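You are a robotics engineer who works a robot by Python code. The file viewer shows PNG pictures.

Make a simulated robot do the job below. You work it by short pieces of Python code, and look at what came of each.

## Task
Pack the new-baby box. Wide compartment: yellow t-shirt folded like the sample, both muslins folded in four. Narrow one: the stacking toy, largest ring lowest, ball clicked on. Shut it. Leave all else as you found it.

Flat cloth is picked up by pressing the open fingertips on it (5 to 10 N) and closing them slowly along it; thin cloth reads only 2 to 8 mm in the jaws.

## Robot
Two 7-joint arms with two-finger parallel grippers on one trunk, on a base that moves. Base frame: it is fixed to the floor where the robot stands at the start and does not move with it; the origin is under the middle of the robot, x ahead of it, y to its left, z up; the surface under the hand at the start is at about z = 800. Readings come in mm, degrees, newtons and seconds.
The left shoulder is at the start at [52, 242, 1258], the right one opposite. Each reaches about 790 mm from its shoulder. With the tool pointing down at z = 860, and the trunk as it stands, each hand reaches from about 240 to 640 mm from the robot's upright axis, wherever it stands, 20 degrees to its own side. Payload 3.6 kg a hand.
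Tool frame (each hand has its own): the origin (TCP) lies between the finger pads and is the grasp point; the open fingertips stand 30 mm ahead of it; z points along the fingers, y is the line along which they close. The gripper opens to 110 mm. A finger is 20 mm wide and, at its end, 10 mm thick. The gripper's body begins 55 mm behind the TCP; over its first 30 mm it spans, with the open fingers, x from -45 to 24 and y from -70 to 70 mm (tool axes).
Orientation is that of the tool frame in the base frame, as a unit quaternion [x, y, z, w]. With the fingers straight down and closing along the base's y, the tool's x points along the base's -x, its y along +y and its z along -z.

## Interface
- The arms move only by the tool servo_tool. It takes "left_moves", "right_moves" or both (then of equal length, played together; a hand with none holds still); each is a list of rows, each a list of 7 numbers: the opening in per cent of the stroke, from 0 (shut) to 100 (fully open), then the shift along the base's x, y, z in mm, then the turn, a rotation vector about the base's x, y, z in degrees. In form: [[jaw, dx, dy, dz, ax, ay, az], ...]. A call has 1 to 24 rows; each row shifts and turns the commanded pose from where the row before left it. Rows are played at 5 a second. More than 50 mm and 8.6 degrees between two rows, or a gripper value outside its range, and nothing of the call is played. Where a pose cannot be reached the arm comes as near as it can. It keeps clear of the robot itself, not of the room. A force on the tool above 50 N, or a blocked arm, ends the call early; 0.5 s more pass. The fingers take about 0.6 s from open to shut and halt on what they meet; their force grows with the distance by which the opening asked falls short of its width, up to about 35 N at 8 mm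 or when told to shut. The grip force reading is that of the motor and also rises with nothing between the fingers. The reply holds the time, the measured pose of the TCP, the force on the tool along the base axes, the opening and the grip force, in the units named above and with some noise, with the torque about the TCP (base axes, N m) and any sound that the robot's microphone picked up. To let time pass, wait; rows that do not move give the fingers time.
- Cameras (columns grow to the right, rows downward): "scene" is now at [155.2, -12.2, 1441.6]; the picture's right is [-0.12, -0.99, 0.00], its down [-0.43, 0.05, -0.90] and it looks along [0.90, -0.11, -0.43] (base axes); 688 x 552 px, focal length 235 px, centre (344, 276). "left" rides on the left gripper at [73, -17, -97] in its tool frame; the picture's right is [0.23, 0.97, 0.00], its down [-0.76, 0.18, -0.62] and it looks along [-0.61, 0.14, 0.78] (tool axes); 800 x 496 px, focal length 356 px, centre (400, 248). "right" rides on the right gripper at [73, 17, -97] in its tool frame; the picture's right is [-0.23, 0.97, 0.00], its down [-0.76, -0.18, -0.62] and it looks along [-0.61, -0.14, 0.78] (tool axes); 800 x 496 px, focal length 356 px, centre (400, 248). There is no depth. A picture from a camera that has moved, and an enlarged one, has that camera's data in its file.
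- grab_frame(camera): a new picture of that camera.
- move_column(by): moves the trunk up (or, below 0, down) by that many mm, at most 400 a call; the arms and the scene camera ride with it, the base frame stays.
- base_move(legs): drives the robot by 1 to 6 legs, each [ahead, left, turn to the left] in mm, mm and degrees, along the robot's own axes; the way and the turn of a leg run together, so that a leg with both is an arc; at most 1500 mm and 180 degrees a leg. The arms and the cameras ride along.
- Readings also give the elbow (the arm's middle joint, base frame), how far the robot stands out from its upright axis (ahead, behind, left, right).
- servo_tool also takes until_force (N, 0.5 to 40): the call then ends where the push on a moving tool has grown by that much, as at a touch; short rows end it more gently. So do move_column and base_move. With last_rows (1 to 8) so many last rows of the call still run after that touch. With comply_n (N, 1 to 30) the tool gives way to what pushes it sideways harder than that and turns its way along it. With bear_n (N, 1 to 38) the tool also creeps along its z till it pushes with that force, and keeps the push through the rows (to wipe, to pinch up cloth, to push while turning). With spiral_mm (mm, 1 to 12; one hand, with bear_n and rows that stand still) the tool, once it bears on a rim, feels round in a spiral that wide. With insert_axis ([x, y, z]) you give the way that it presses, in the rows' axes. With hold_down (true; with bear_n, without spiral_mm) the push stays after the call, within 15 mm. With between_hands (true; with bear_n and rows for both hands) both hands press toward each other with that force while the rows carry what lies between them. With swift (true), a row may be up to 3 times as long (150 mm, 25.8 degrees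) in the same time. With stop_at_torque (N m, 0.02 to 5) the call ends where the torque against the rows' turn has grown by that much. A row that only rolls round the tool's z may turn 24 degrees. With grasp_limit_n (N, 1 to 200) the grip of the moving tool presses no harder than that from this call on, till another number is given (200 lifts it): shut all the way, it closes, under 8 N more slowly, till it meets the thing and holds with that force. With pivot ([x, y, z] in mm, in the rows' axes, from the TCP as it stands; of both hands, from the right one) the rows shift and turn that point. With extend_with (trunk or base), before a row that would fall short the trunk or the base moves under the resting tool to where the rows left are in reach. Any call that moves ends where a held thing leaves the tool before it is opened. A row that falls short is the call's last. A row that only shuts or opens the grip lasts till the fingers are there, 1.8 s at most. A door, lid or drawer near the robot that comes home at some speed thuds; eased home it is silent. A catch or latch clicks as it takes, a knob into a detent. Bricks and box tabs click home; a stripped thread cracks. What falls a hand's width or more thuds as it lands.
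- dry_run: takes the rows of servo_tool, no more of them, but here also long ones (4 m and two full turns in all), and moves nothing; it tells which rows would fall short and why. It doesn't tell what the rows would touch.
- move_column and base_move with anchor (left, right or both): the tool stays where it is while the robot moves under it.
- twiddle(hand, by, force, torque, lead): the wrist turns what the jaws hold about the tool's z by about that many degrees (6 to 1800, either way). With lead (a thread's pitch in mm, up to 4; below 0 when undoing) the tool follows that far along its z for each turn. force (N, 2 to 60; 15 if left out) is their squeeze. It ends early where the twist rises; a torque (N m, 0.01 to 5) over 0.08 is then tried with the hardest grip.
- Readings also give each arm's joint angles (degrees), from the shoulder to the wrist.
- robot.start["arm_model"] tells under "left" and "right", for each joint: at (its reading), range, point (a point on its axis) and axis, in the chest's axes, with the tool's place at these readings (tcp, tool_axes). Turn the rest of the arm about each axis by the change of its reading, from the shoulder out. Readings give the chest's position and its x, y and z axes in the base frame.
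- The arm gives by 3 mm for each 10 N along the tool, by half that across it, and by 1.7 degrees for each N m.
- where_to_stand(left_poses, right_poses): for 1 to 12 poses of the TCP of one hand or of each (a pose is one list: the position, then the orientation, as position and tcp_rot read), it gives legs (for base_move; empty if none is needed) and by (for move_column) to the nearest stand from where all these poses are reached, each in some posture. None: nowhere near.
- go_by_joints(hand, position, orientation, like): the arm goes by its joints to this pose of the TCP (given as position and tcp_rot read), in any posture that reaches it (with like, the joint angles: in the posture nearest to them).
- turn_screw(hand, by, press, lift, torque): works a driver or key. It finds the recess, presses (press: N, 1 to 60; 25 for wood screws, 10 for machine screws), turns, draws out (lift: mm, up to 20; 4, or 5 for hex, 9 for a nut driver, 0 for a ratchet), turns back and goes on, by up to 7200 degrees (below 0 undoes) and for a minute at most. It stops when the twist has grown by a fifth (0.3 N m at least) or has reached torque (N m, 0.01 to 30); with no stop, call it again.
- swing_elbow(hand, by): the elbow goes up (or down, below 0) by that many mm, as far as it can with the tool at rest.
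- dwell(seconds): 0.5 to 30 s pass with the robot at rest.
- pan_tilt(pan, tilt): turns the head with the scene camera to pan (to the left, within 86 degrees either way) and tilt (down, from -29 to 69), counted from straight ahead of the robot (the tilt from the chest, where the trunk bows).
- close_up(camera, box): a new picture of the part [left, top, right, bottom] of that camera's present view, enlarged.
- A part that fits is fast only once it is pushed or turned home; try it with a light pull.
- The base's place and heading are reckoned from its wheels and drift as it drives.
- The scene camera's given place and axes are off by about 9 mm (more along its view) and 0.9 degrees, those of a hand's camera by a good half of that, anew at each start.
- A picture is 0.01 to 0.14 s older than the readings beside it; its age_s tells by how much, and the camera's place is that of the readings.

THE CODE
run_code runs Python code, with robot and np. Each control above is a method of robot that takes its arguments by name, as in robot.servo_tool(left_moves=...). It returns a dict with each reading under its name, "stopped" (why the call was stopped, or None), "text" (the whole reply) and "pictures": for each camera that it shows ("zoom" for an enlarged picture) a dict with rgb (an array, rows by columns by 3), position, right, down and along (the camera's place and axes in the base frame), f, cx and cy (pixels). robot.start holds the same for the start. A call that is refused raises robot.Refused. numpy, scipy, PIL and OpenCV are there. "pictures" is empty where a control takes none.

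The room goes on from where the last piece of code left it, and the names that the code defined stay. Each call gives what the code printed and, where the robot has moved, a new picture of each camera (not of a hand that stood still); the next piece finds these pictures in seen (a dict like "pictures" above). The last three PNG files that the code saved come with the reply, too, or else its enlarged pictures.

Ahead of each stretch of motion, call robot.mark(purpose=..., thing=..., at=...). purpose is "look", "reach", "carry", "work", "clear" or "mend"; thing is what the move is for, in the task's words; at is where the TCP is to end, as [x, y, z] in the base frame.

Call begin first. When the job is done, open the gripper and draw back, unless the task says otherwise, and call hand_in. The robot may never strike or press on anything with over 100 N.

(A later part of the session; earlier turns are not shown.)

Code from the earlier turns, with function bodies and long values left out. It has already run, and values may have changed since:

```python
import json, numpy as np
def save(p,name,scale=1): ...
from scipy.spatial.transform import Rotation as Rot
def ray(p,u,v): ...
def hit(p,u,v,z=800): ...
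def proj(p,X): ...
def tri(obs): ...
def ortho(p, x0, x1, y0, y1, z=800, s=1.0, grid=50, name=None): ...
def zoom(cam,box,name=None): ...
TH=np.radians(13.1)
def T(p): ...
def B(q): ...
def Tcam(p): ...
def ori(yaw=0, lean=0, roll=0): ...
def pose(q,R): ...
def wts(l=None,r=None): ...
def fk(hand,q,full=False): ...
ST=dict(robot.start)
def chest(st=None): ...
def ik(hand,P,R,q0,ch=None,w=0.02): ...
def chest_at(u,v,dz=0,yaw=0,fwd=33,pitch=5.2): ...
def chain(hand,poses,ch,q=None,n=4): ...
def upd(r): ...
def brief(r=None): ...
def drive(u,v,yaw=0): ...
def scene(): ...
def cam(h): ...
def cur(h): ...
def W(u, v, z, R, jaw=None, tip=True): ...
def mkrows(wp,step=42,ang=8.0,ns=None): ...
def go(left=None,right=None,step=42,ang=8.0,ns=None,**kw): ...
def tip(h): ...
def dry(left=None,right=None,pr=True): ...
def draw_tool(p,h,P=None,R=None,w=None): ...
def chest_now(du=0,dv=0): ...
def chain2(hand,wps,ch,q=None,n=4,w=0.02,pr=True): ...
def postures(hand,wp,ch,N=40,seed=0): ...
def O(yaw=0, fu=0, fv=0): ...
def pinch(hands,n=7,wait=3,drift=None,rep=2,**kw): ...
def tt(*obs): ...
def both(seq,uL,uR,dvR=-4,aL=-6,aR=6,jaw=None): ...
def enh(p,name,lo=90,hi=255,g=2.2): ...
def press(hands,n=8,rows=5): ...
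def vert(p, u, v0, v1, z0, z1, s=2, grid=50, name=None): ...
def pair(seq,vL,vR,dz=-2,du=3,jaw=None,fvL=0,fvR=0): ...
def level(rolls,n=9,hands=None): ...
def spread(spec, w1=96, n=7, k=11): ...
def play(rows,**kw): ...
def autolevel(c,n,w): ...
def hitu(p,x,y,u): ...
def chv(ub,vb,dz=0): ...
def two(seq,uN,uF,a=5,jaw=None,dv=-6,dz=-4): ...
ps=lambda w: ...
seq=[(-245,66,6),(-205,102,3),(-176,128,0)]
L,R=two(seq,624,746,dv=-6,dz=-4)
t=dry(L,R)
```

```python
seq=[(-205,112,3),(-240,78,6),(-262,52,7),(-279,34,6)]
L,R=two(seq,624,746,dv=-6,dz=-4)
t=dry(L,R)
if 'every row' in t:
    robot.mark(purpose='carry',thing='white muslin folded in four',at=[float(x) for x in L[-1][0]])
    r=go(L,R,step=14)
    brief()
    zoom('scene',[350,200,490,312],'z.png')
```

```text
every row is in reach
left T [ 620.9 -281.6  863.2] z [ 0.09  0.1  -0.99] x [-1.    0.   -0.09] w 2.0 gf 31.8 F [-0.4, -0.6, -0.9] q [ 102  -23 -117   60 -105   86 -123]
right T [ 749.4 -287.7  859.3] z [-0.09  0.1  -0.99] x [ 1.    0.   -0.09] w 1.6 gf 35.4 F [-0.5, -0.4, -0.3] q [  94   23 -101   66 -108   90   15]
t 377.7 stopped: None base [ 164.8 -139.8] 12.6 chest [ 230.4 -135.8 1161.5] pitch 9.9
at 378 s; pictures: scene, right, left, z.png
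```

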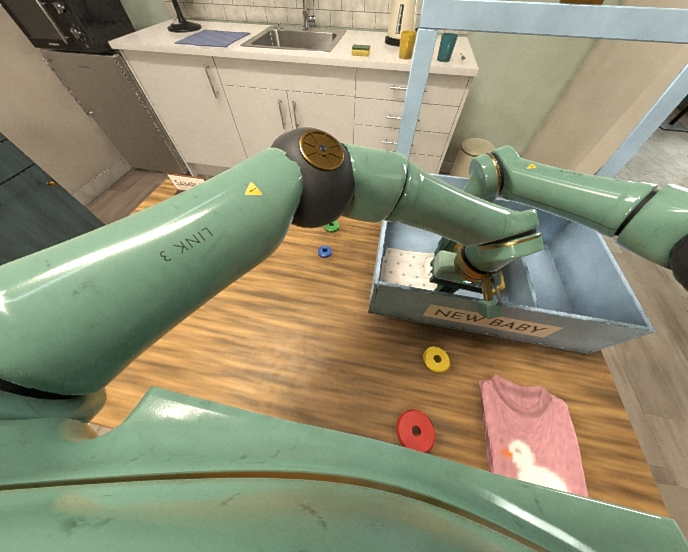

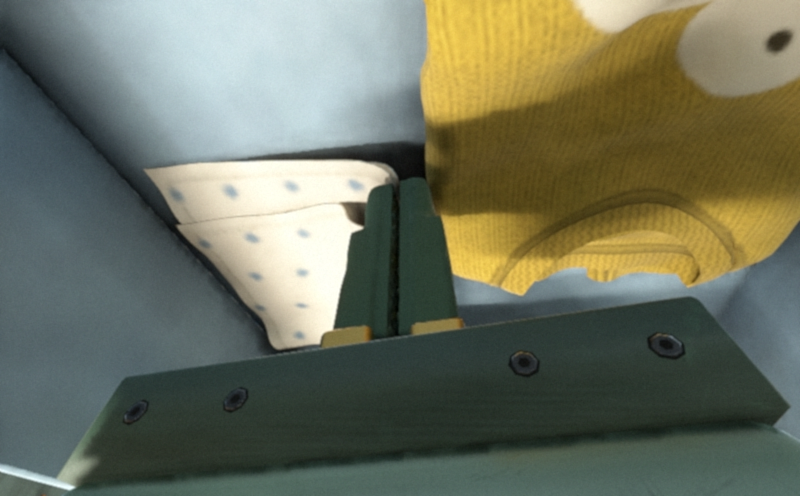

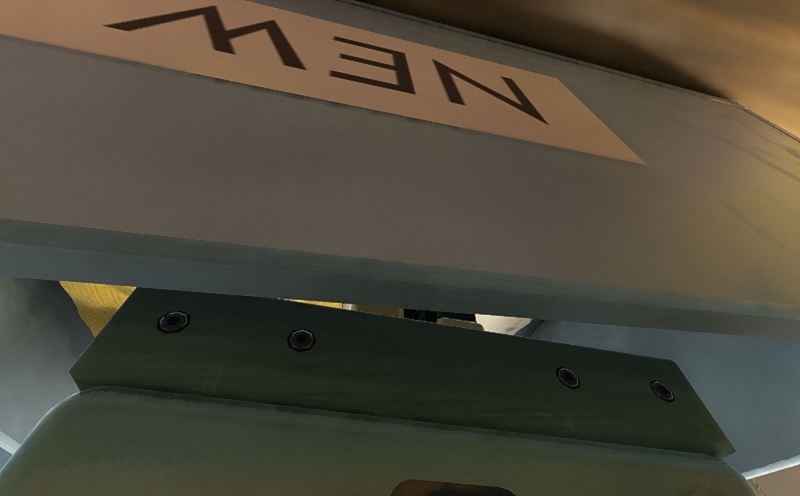

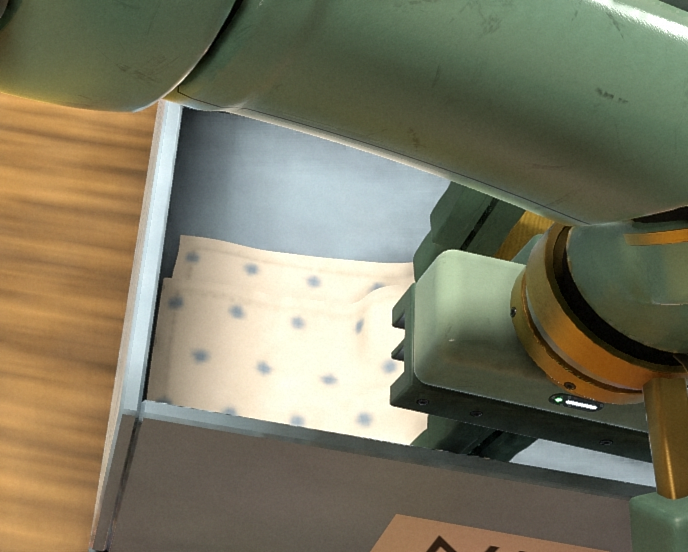

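```python
L=[W(624,-279,36,O(0,5,6),16),W(624,-280,52,O(0,5,4),26),W(615,-270,120,O(0,5,0),30),W(570,-200,190,O(20,3,0),34)]
R=[W(746,-285,33,O(180,-5,6),16),W(746,-286,49,O(180,-5,4),26),W(744,-290,118,O(180,-5,0),30),W(725,-330,190,O(200,-3,0),34)]
t=dry(L,R)
if 'every row' in t:
    robot.mark(purpose='clear',thing='white muslin',at=[float(x) for x in L[-1][0]])
    r=go(L,R,step=[8,10,30,38],ns=[2,2,0,0])
    brief()
    zoom('scene',[350,200,490,312],'z.png')
```

```text
every row is in reach
left T [ 569.  -200.7 1020.4] z [ 0.05  0.   -1.  ] x [-0.94 -0.34 -0.05] w 32.8 gf 0.1 F [-0.6, -0.2, -0.9] q [ 120    2 -101   98 -102   93  -95]
right T [ 726.1 -330.4 1020. ] z [-0.05  0.   -1.  ] x [ 0.94  0.34 -0.05] w 34.3 gf 0.0 F [0.1, -0.5, -0.5] q [ 115   32 -105   81 -107  105   -7]
t 380.8 stopped: None base [ 164.8 -139.8] 12.6 chest [ 229.6 -135.7 1163.3] pitch 9.8
at 381 s; pictures: scene, right, left, z.png
```

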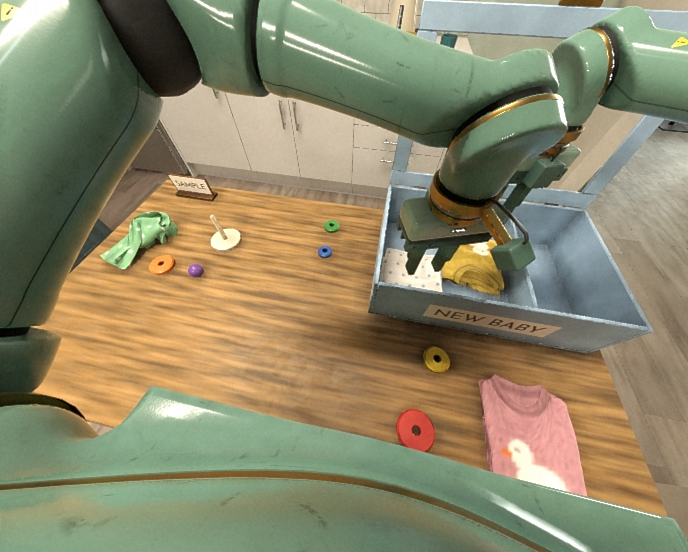

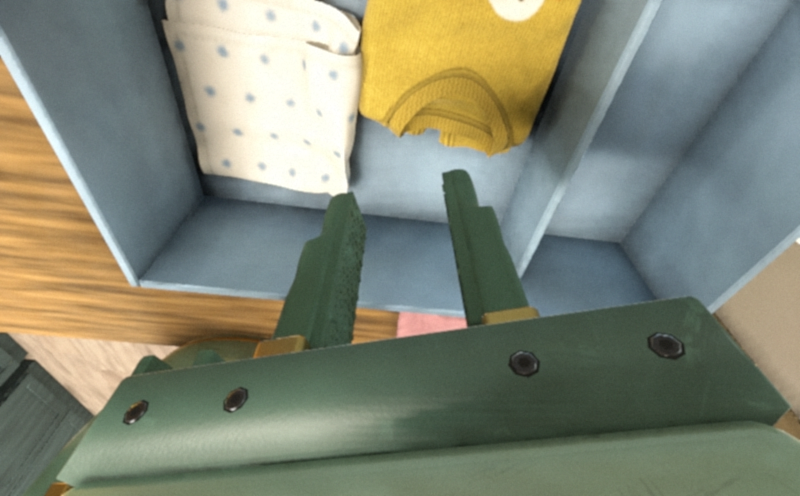

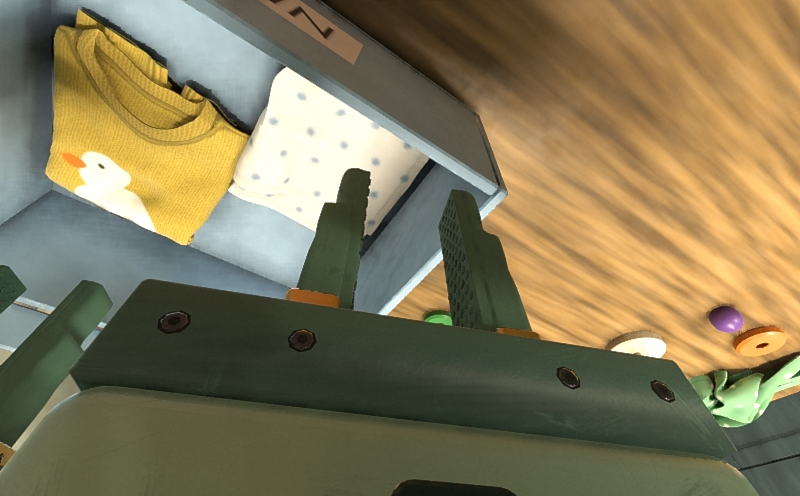

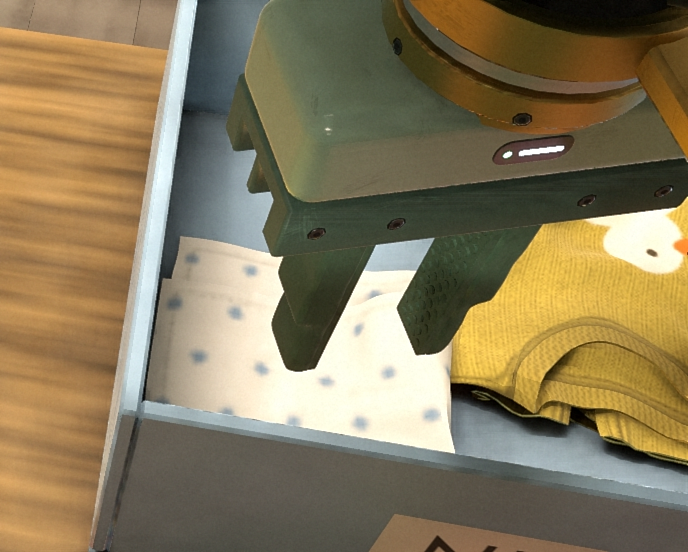

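```python
pr=cam('right')
ortho(Tcam(pr),560,800,-470,-110,z=812,s=2.5,grid=20,name='o.png')
zg1=zoom('scene',[85,195,195,283],'z.png')
```

```text
at 381 s; pictures: o.png, z.png
```

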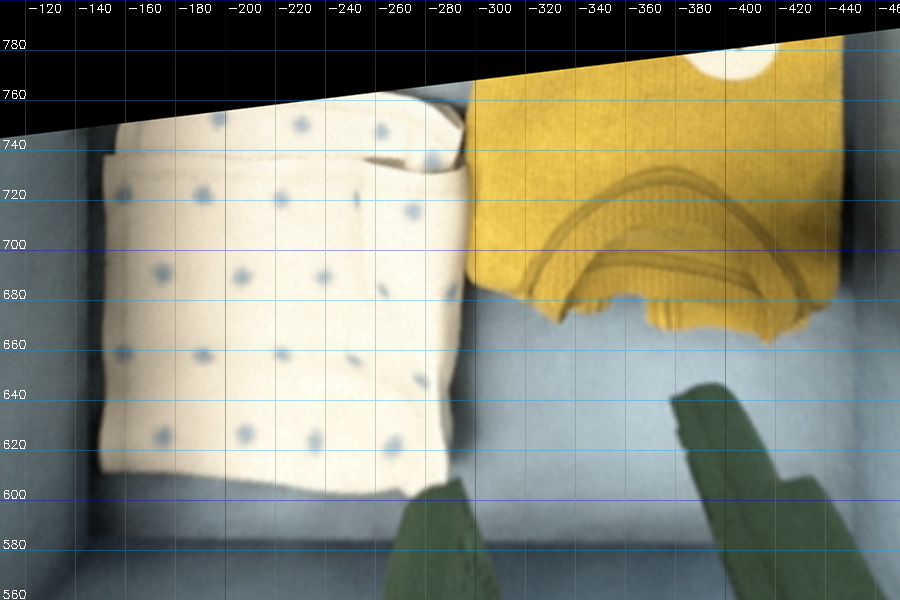

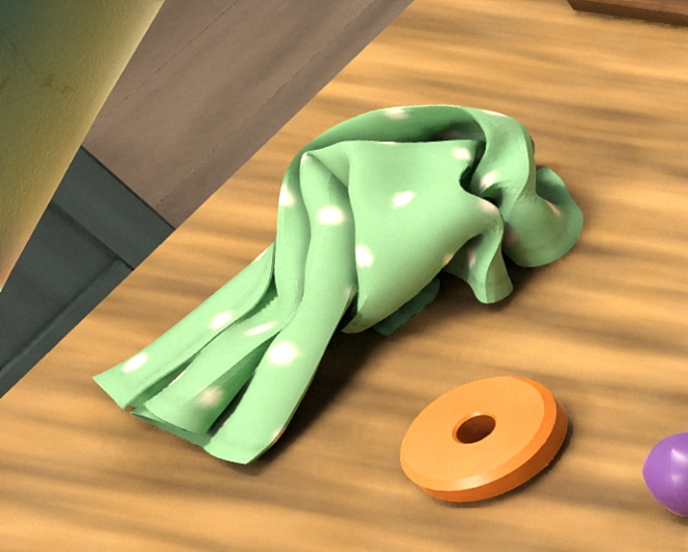

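```python
for xy in[(93,378),(245,463),(205,447),(131,413),(208,435)]: print(xy,T(hit(zg1,*xy,805)).round())
Lw=[W(590,595,3,O(0,0,0)),W(560,590,330,O(30,0,0))];Rw=[W(575,520,3,O(-60,0,10)),W(560,320,330,O(-60,0,0))]
o=wts(ps(Lw),ps(Rw))
def chy(ub,vb,yaw,dz=0):
    cp,cR=chest();b=np.r_[ST['robot x, y, heading'][:2],0];dh=np.radians(np.degrees(TH)+yaw-ST['robot x, y, heading'][2])
    Rz=Rot.from_euler('z',dh).as_matrix()
    return (Rz@(cp-b)+np.r_[B([ub,vb]),dz],Rz@cR)
for base in[(70,300,20),(90,300,15),(60,340,15)]:
    print(base);chain2('left',Lw,chy(*base),n=6);chain2('right',Rw,chy(*base),n=6)
```

```text
(93, 378) [591. 597. 805.]
(245, 463) [565. 502. 805.]
(205, 447) [569. 524. 805.]
(131, 413) [578. 567. 805.]
(208, 435) [574. 527. 805.]
legs: [[-150.0, 600.0, 0.0]]
by: -100.0
(70, 300, 20)
left [590. 595. 833.] [ 102    9 -126   64  -90   70 -170] err 1 1 elbow [ 350.  691. 1157.]
left [ 560.  590. 1160.] [ 138   12 -122   68  -81  106 -160] err 0 0 elbow [ 287.  686. 1342.]
right [575. 515. 832.] [  92    5 -106   68 -111   73  -56] err 0 0 elbow [ 520.  212. 1110.]
right [ 560.  320. 1160.] [ 137   34 -104   98  -97  114  -76] err 0 0 elbow [ 492.   40. 1319.]
(90, 300, 15)
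left [590. 595. 833.] [ 101   23 -119   78 -103   74 -162] err 0 0 elbow [ 370.  731. 1152.]
left [ 560.  590. 1160.] [ 137   26 -113   82  -92  111 -152] err 0 0 elbow [ 308.  731. 1330.]
right [575. 515. 832.] [  91   -3 -106   65 -111   74  -57] err 0 0 elbow [ 517.  212. 1107.]
right [ 560.  320. 1160.] [ 135   28 -101   97  -96  113  -75] err 0 0 elbow [ 495.   39. 1323.]
(60, 340, 15)
left [590. 595. 833.] [  99   14 -117   68 -102   76 -165] err 0 0 elbow [ 362.  729. 1141.]
left [ 560.  590. 1160.] [ 135   17 -112   73  -92  112 -152] err 0 0 elbow [ 309.  731. 1326.]
right [575. 515. 832.] [  92    4 -106   68 -110   73  -61] err 0 0 elbow [ 500.  217. 1110.]
right [ 560.  320. 1160.] [ 136   33 -105   96  -97  114  -83] err 0 0 elbow [ 459.   50. 1320.]
at 381 s; pictures: scene
```

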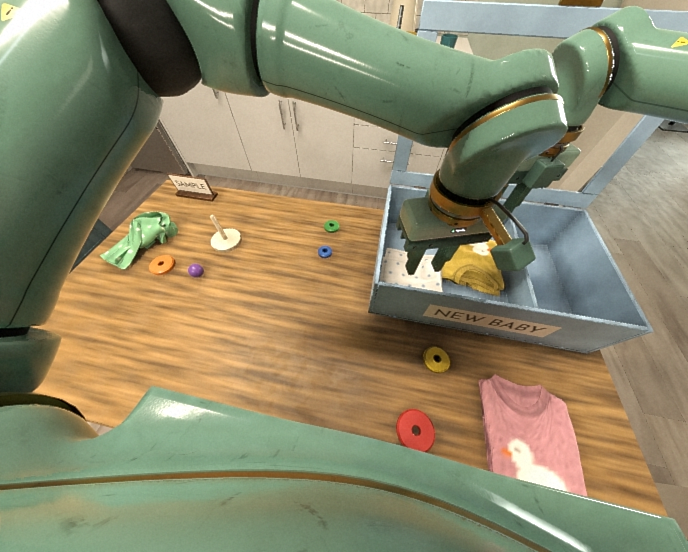

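```python
robot.mark(purpose='reach',thing='green muslin',at=[float(x) for x in B([590,595,835])])
r=drive(80,300,17)
print(r['stopped']);brief()
p=scene();save(p,'s.png')
print(proj(p,B([600,550,805])))
```

```text
None
left T [ 486.7  370.9 1020.7] z [ 0.04  0.01 -1.  ] x [-0.8  -0.6  -0.04] w 32.8 gf 0.0 F [-0.4, 0.2, -0.5] q [ 120    2 -101   98 -102   93  -95]
right T [ 675.7  292.8 1020.1] z [-0.05 -0.02 -1.  ] x [ 0.8   0.6  -0.05] w 34.3 gf 0.1 F [-0.2, 0.3, -0.4] q [ 115   32 -106   81 -107  105   -7]
t 383.5 stopped: None base [ 84.7 312.1] 29.5 chest [ 143.5  332.7 1163.4] pitch 9.8
[352.12210171 253.96810084]
at 384 s; pictures: scene, right, left, s.png
```

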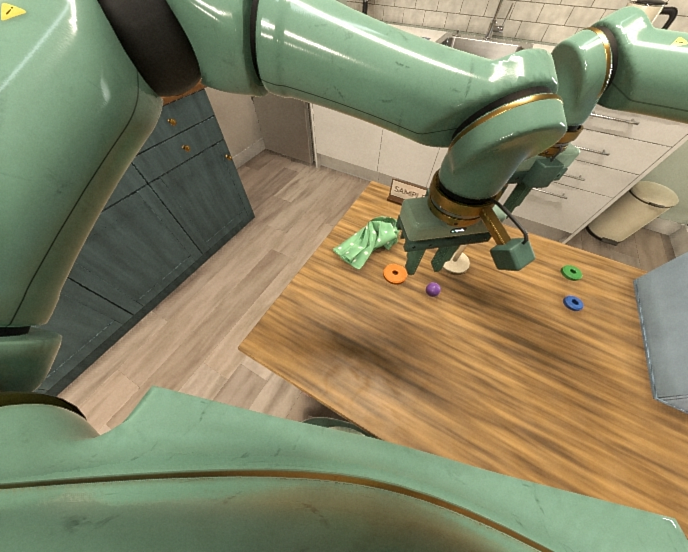

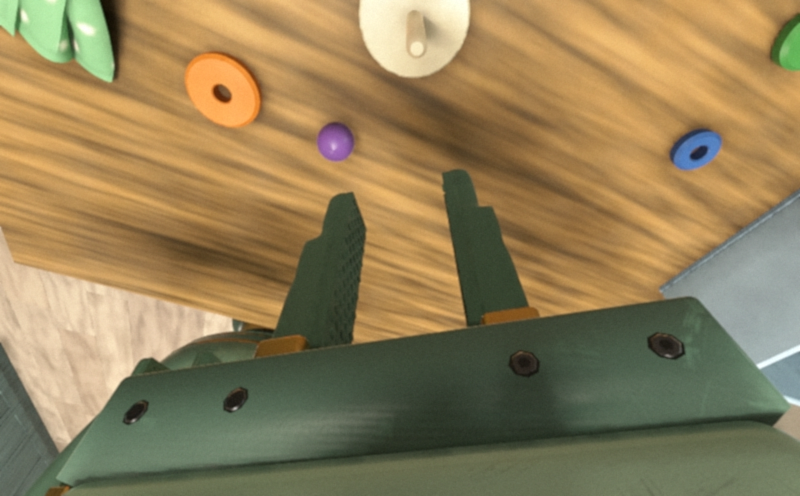

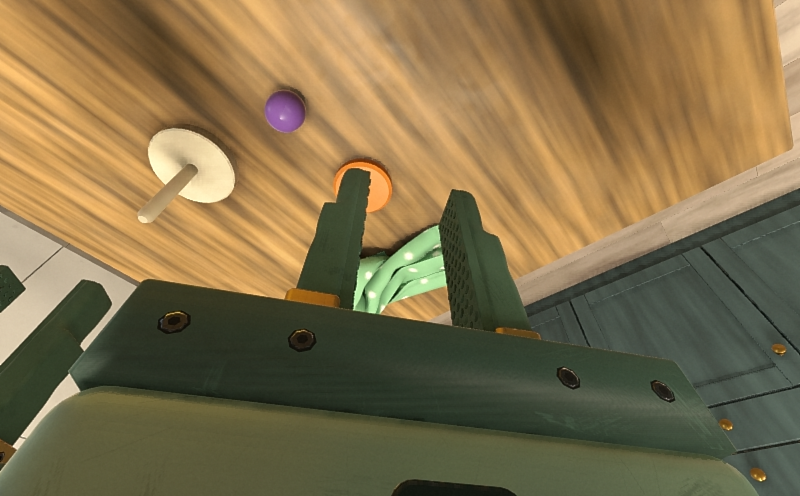

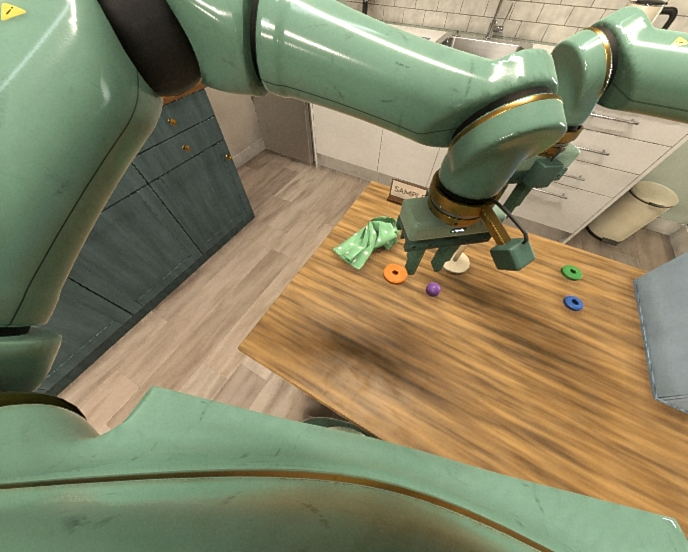

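```python
zg2=zoom('scene',[322,205,412,277],'z.png');zg3=zoom('right',[0,0,150,93],'zr.png');zg4=zoom('left',[340,210,500,320],'zl.png')
```

```text
at 384 s; pictures: z.png, zr.png, zl.png
```

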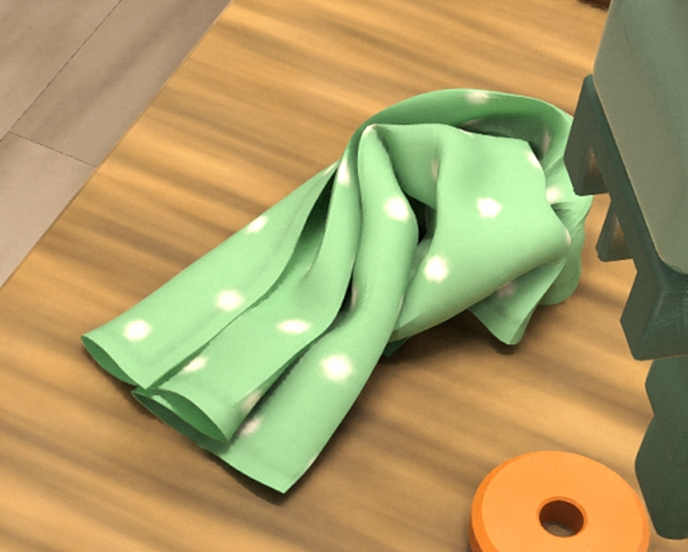

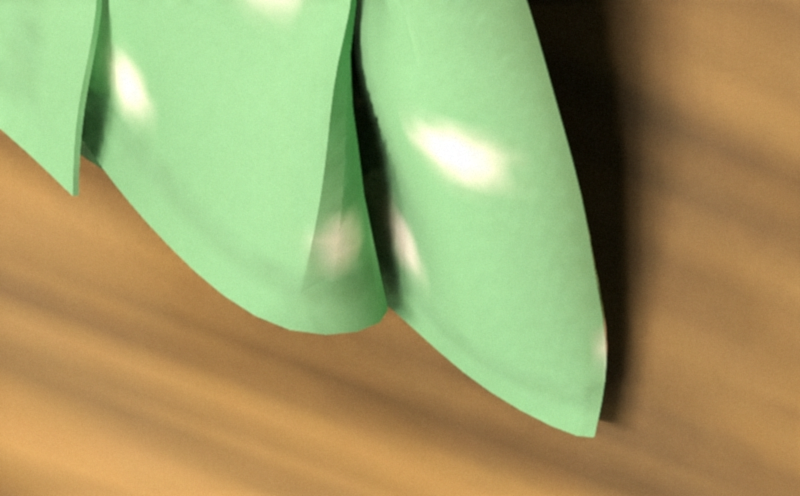

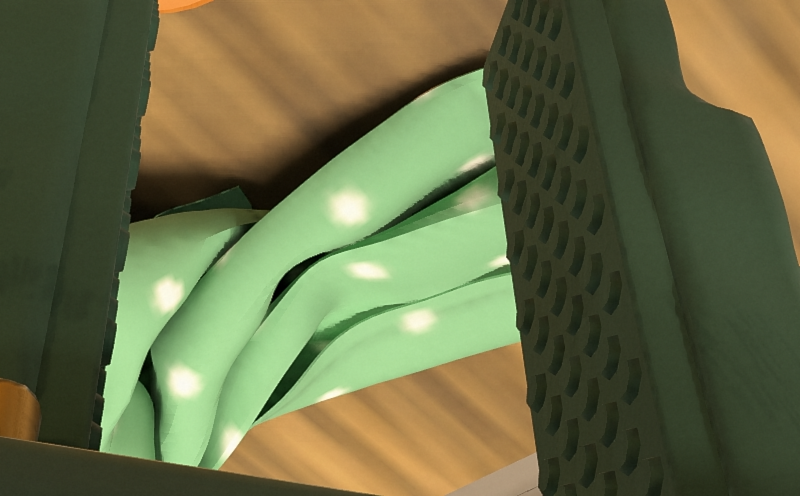

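```python
print('A',tt((zg2,147,389),(zg3,77,194)),tt((zg2,147,389),(zg1,131,413)))
print('right tube',tt((zg2,285,492),(zg3,595,436)),tt((zg2,285,492),(zg1,245,463)))
print('fold',tt((zg2,82,337),(zg1,93,378)))
for xy in[(147,389),(200,350),(250,305),(82,337),(180,275)]: print(xy,[T(hit(zg2,*xy,800+zz)).round() for zz in(3,10,18)])
ortho(Tcam(zg2),540,800,440,660,z=810,s=3,grid=20,name='o.png')
```

```text
A (array([577.1, 569.5,   8.4]), [array([2.9, 4.1]), array([-18.2,  -6.7])]) (array([581.3, 573.5,   1.5]), [array([-1.,  4.]), array([-0.2, -3.3])])
right tube (array([566. , 509.8,   0.8]), [array([3.9, 4.4]), array([-16.2,  -6.1])]) (array([569.3, 512.8,  -3.4]), [array([-0.4,  1.1]), array([-0. , -0.8])])
fold (array([594.9, 607.5,  -2. ]), [array([-0.2,  0.5]), array([-0. , -0.3])])
(147, 389) [array([582., 573., 803.]), array([577., 571., 810.]), array([571., 567., 818.])]
(200, 350) [array([606., 566., 803.]), array([601., 563., 810.]), array([595., 560., 818.])]
(250, 305) [array([634., 560., 803.]), array([628., 557., 810.]), array([622., 554., 818.])]
(82, 337) [array([592., 605., 803.]), array([586., 602., 810.]), array([581., 598., 818.])]
(180, 275) [array([634., 589., 803.]), array([629., 586., 810.]), array([622., 582., 818.])]
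at 384 s; pictures: o.png
```

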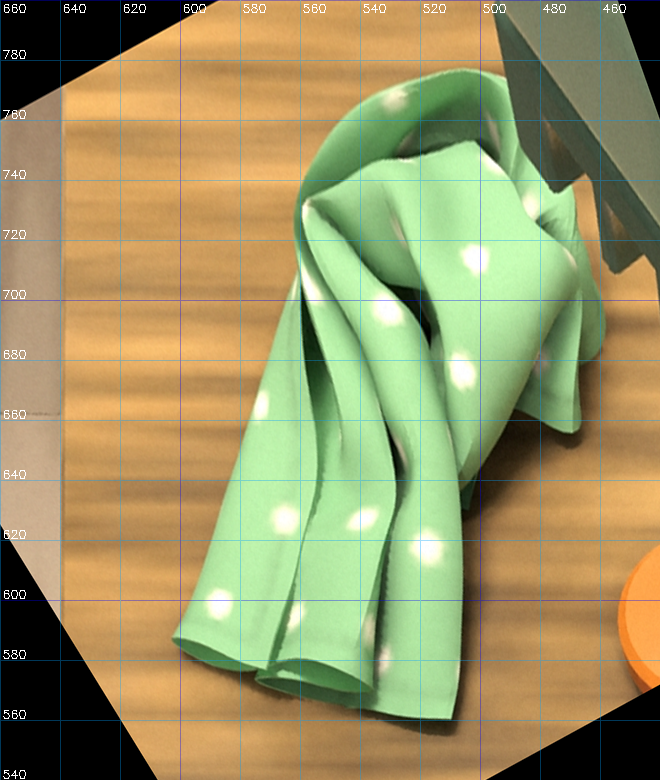

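```python
L=[W(575,540,130,O(66,0,0),34),W(609,577,42,O(74,-0.3,0),34)]
t=dry(L,None)
if 'every row' in t:
    robot.mark(purpose='reach',thing='green muslin: first corner',at=[float(x) for x in L[-1][0]])
    r=go(L,None,step=[42,28])
    brief()
    pl=cam('left');ortho(Tcam(pl),550,700,490,630,z=809,s=5,grid=10,name='o.png')
```

```text
every row is in reach
left T [610.  575.8 873.4] z [-0.01  0.   -1.  ] x [-0.28 -0.96 -0.  ] w 32.8 gf 0.0 F [-0.8, -0.3, -0.8] q [ 101   16 -112   70 -105   84  -95]
right T [ 676.6  290.2 1019.6] z [-0.05 -0.01 -1.  ] x [ 0.8   0.6  -0.05] w 34.3 gf 0.0 F [0.2, -0.8, -0.5] q [ 115   32 -106   81 -107  105   -7]
t 386.4 stopped: None base [ 85.  311.5] 29.4 chest [ 144.6  330.3 1163.3] pitch 9.8
at 386 s; pictures: scene, left, o.png
```

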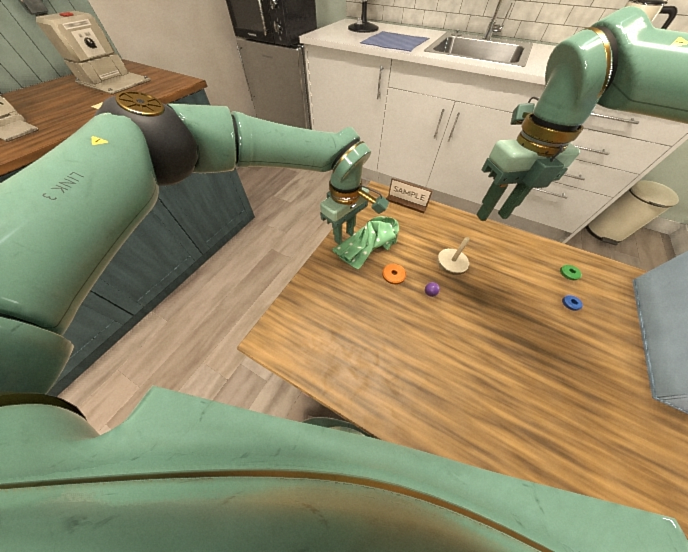

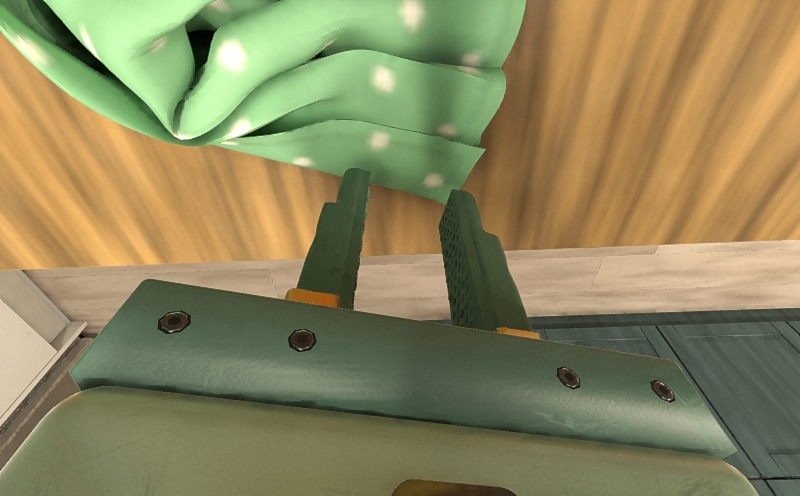

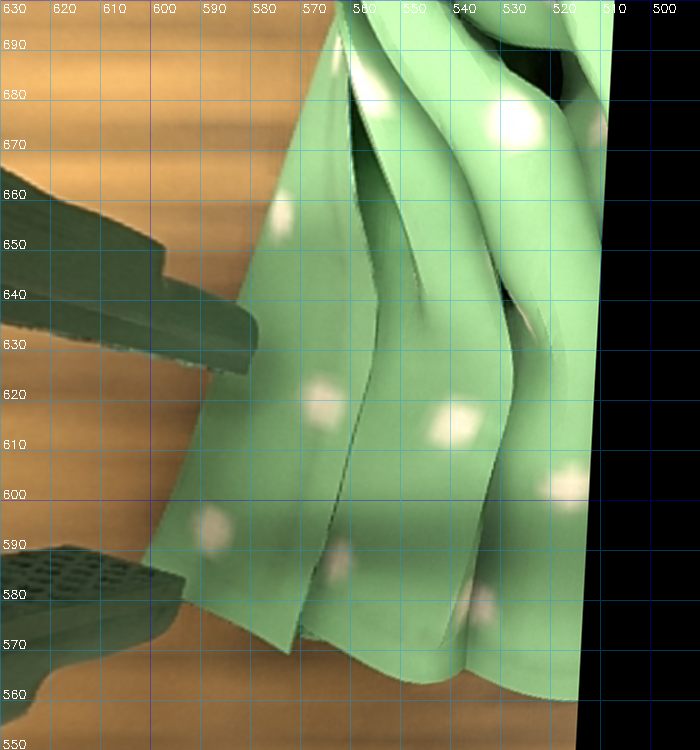

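```python
L=[W(606,577,20,O(72,-0.2,0),34),W(606,577.5,6,O(72,-0.2,0),34)]
r=go(L,None,step=[12,7])
c=press(['left'],9,rows=6)
```

```text
left F tool [-0.  -0.7 -9.7] centre of pressure x,y (mm) 2.6 7.1 tip [606.4 576.3   2.1]
at 390 s; pictures: scene, left
```

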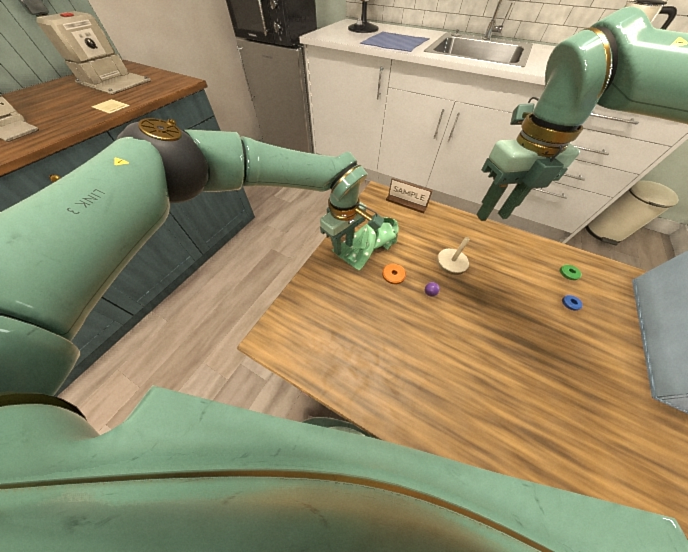

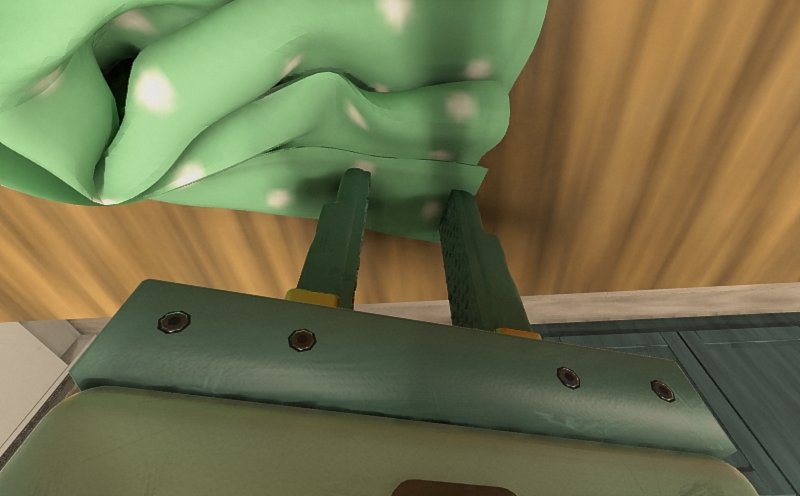

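```python
robot.mark(purpose='work',thing='green muslin: pinch the first corner',at=[float(x) for x in cur('left')[0]])
r=pinch(['left'],n=9,wait=1)
if r['stopped'] and ST['left_gripper_width']>6: r=pinch(['left'],n=9,wait=4)
brief();print(tip('left'))
```

```text
left T [606.6 576.8 832. ] z [-0.   -0.01 -1.  ] x [-0.3  -0.95  0.01] w 2.3 gf 28.8 F [-1.9, 0.3, 9.3] q [  96   15 -113   67 -106   79  -95]
right T [ 675.8  289.9 1020.1] z [-0.05 -0.01 -1.  ] x [ 0.8   0.6  -0.05] w 34.3 gf 0.1 F [0.3, -0.3, -0.2] q [ 115   32 -106   81 -107  105   -7]
t 394.7 stopped: None base [ 85.  311.5] 29.4 chest [ 143.6  329.9 1163.3] pitch 9.7
[606.5 576.6   2. ]
at 395 s; pictures: scene, left
```

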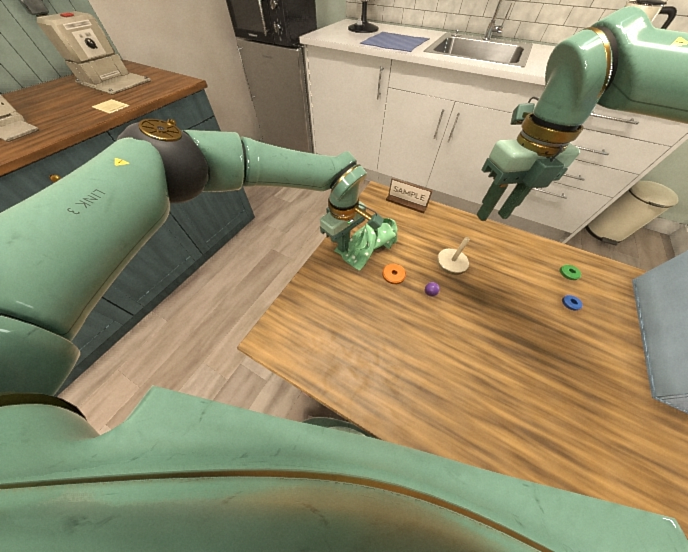

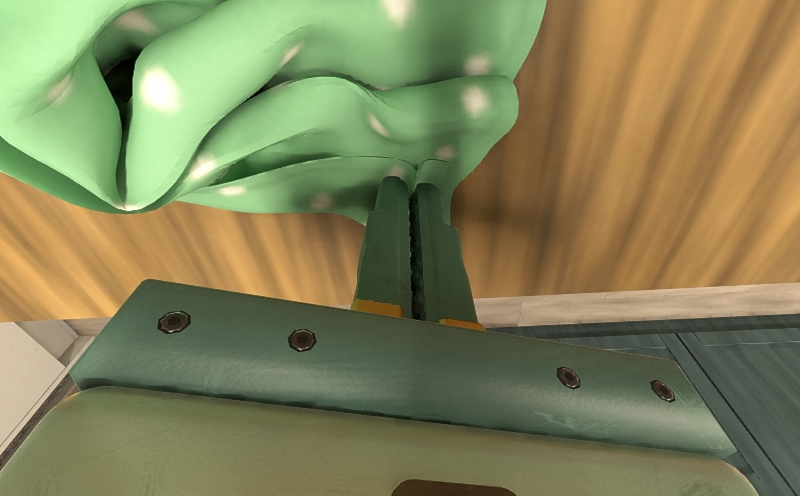

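```python
p=scene();print([T(hit(p,*xy,0)).round() for xy in[(255,218),(60,390)]],[T(hit(p,*xy,900)).round() for xy in[(205,82),(0,170)]])
L=[W(603,586,32,O(85)),W(580,635,95,O(150)),W(555,690,150,O(220))]
t=dry(L,None)
if 'every row' in t:
    robot.mark(purpose='work',thing='green muslin: open out the near edge',at=[float(x) for x in L[-1][0]])
    r=go(L,None,step=20)
    brief();print(T(ST['left_elbow']))
    z=zoom('scene',[270,180,420,300],'z.png')
```

```text
[array([1154., 1683.,    0.]), array([-282., 1712.,    0.])] [array([1106., 1572.,  900.]), array([ 319., 1559.,  900.])]
every row is in reach
left T [554.1 689.5 976.6] z [-0. -0. -1.] x [ 0.77  0.64 -0.  ] w 2.0 gf 28.7 F [-0.2, 0.4, -0.7] q [ 109   39 -103   87 -113  101   39]
right T [ 676.7  290.2 1019.5] z [-0.05 -0.01 -1.  ] x [ 0.8   0.6  -0.05] w 34.3 gf 0.1 F [0.1, -0.7, -0.1] q [ 115   32 -106   81 -107  105   -7]
t 399.7 stopped: None base [ 85.  311.5] 29.4 chest [ 144.6  330.4 1163.3] pitch 9.8
[ 290.8  809.3 1194.9]
at 400 s; pictures: scene, left, z.png
```

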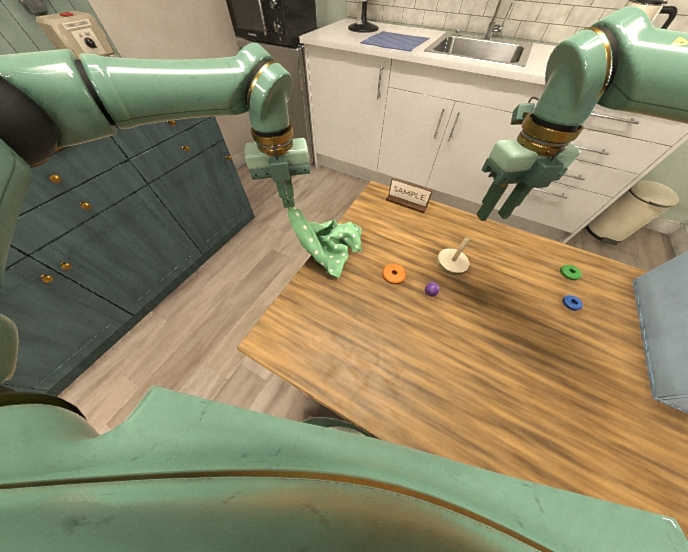

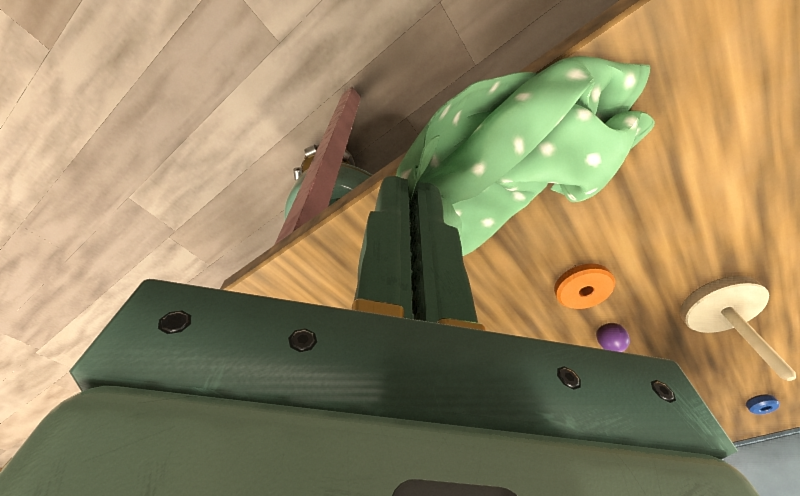

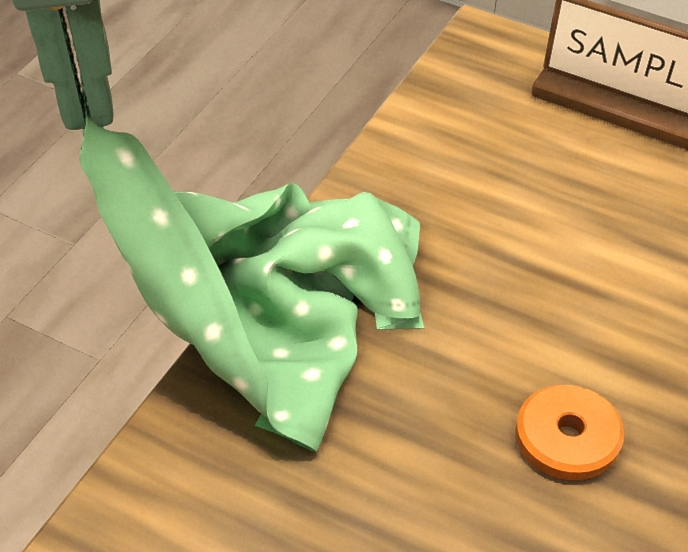

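```python
L=[W(572,645,290,O(245)),W(545,595,405,O(262)),W(480,490,415,O(270))]
t=dry(L,None)
if 'every row' in t:
    robot.mark(purpose='work',thing='green muslin: hang it by one corner',at=[float(x) for x in L[-1][0]])
    r=go(L,None,step=30)
    brief()
    p=scene();save(p,'s.png')
    print(proj(p,B([480,490,1215])),proj(p,B([480,490,820])))
```

```text
every row is in reach
left T [ 479.9  490.3 1244.6] z [-0.  0. -1.] x [-0.  1.  0.] w 2.0 gf 28.3 F [-0.4, 0.3, -0.8] q [ 136   18  -87   86 -106  134   97]
right T [ 676.6  290.2 1019.6] z [-0.05 -0.01 -1.  ] x [ 0.8   0.6  -0.05] w 34.3 gf 0.1 F [0.1, -0.4, -0.4] q [ 115   32 -106   81 -107  105   -7]
t 403.6 stopped: None base [ 85.  311.5] 29.4 chest [ 144.5  330.5 1163.3] pitch 9.8
[359.99768113  81.99237715] [350.36239379 294.95816793]
at 404 s; pictures: scene, left, s.png
```

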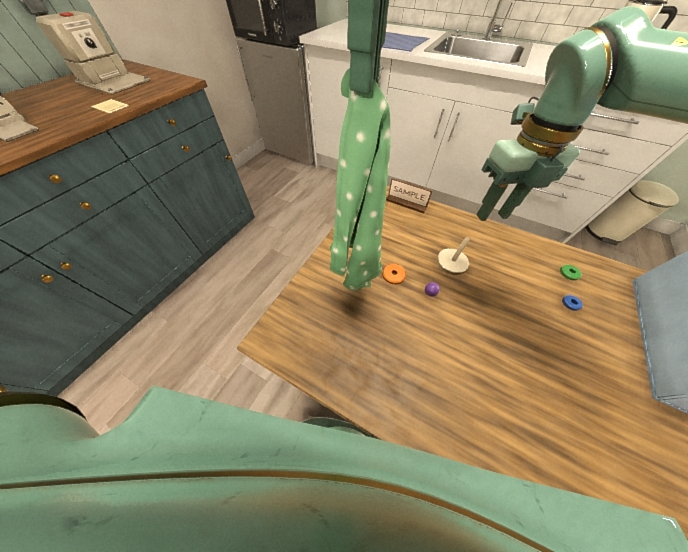

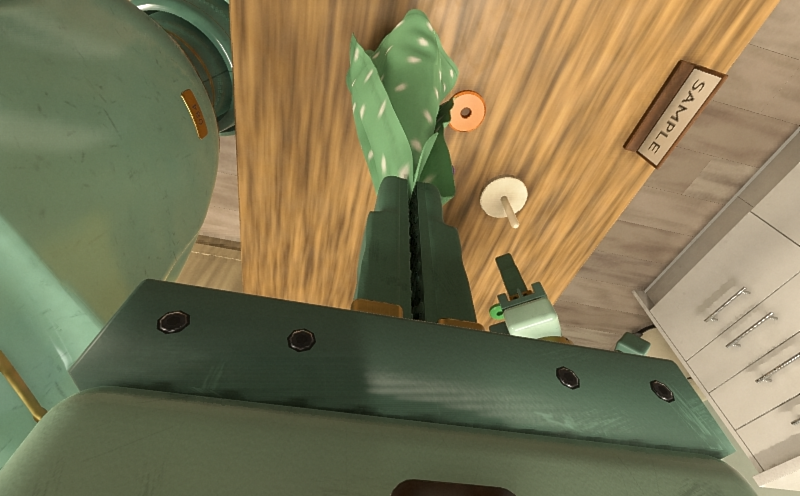

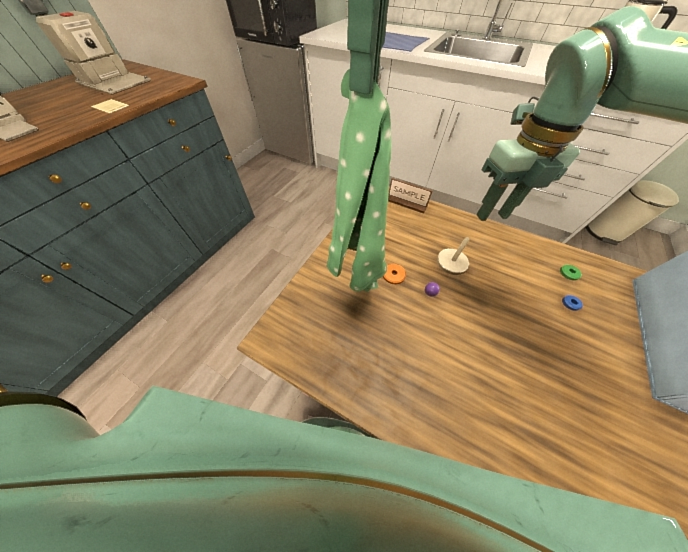

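```python
upd(robot.dwell(seconds=2))
z1=zoom('scene',[230,70,500,300],'z0.png')
z2=zoom('scene',[300,200,420,296],'z.png')
zl=zoom('left',[290,0,530,210],'zl.png')
```

```text
at 409 s; pictures: scene, z0.png, z.png, zl.png
```

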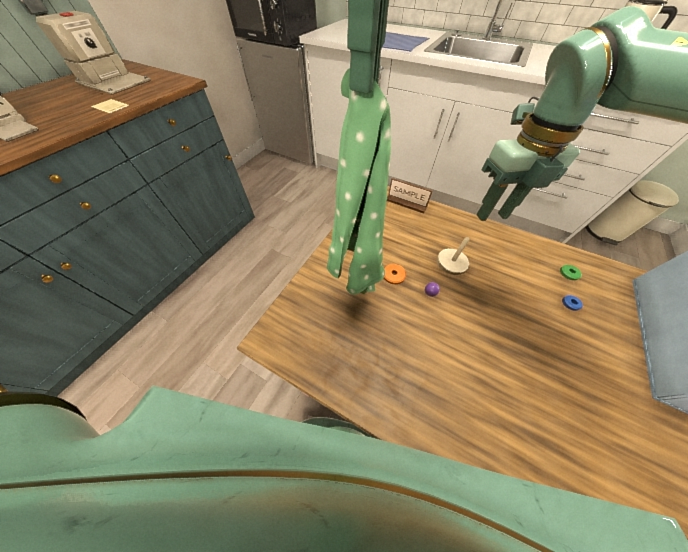

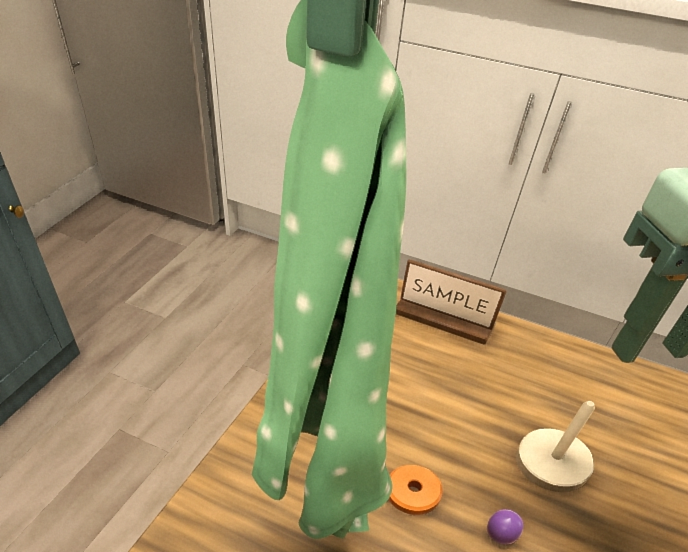

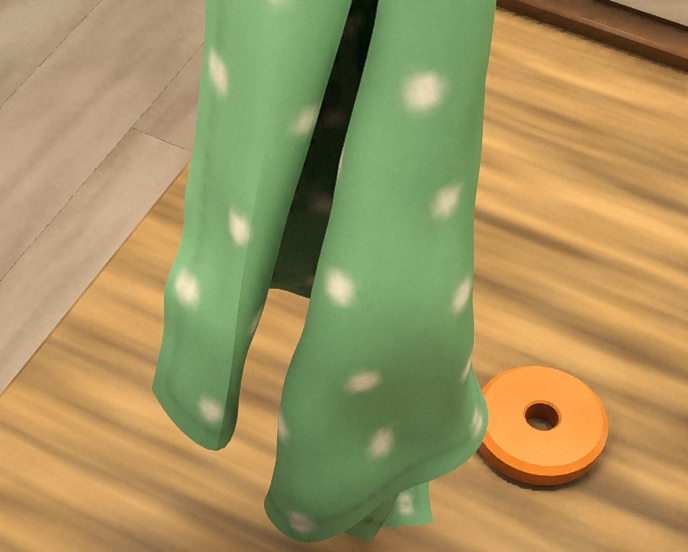

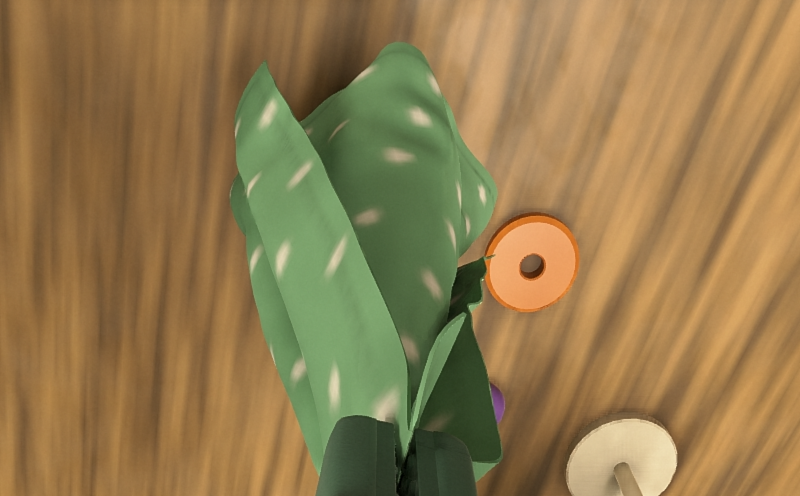

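```python
print('D',tt((z2,153,388),(zl,265,62)))
for zz in(130,150,170): print('B',T(hit(zl,493,256,800+zz)).round(),T(hit(zl,457,266,800+zz)).round())
print('lobe',tt((z2,270,291),(zl,400,43)))
pr=cam('right');save(pr,'r.png')
zoom('left',[400,70,480,170],'zl.png')
```

```text
D (array([430.9, 512.5, 172.5]), [array([ 2.6, -0.5]), array([-1. , -2.2])])
B [545. 452. 930.] [530. 444. 930.]
B [541. 458. 950.] [527. 450. 950.]
B [537. 463. 970.] [524. 456. 970.]
lobe (array([486.9, 517.6, 152.6]), [array([-36.3,   5.1]), array([10.4, 33.5])])
at 409 s; pictures: r.png, zl.png
```

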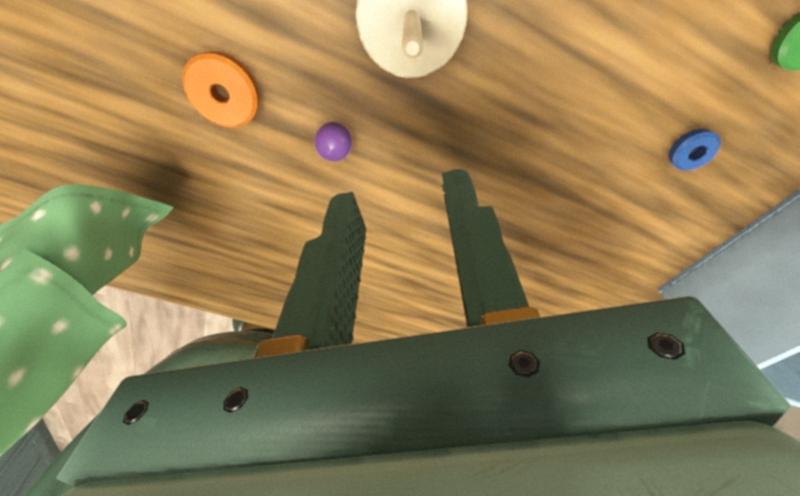

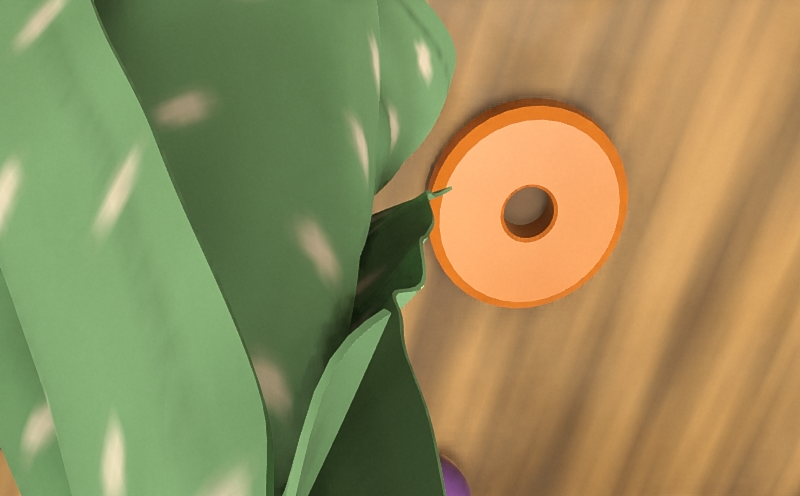

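```python
zr=zoom('right',[0,170,240,460],'zr.png');zl2=zoom('left',[400,70,480,170])
pr=cam('right')
print('B',tt((zl2,451,187),(pr,126,323)))
print('C',tt((z2,431,522),(pr,172,207)))
# other end of the first flap along B-C
print('BC fold',tt((zl2,372,215),(pr,28,250)))
for xy in[(100,350),(60,395),(10,445)]: print(xy,[T(hit(pr,*xy,800+zz)).round() for zz in(170,190,210,230)])
```

```text
B (array([525.5, 434.6, 172.9]), [array([-98.5, 128.7]), array([-50.6, -31.5])])
C (array([498.5, 437.9,  51.2]), [array([4. , 3.4]), array([-2.5, -0.7])])
BC fold (array([530.2, 458.9, 160.8]), [array([ 30.7, -25.8]), array([13.1, 10. ])])
(100, 350) [array([454., 430., 970.]), array([496., 415., 990.]), array([ 537.,  400., 1010.]), array([ 578.,  385., 1030.])]
(60, 395) [array([362., 468., 970.]), array([416., 448., 990.]), array([ 470.,  428., 1010.]), array([ 524.,  407., 1030.])]
(10, 445) [array([208., 537., 970.]), array([283., 507., 990.]), array([ 359.,  477., 1010.]), array([ 434.,  447., 1030.])]
at 409 s; pictures: zr.png
```

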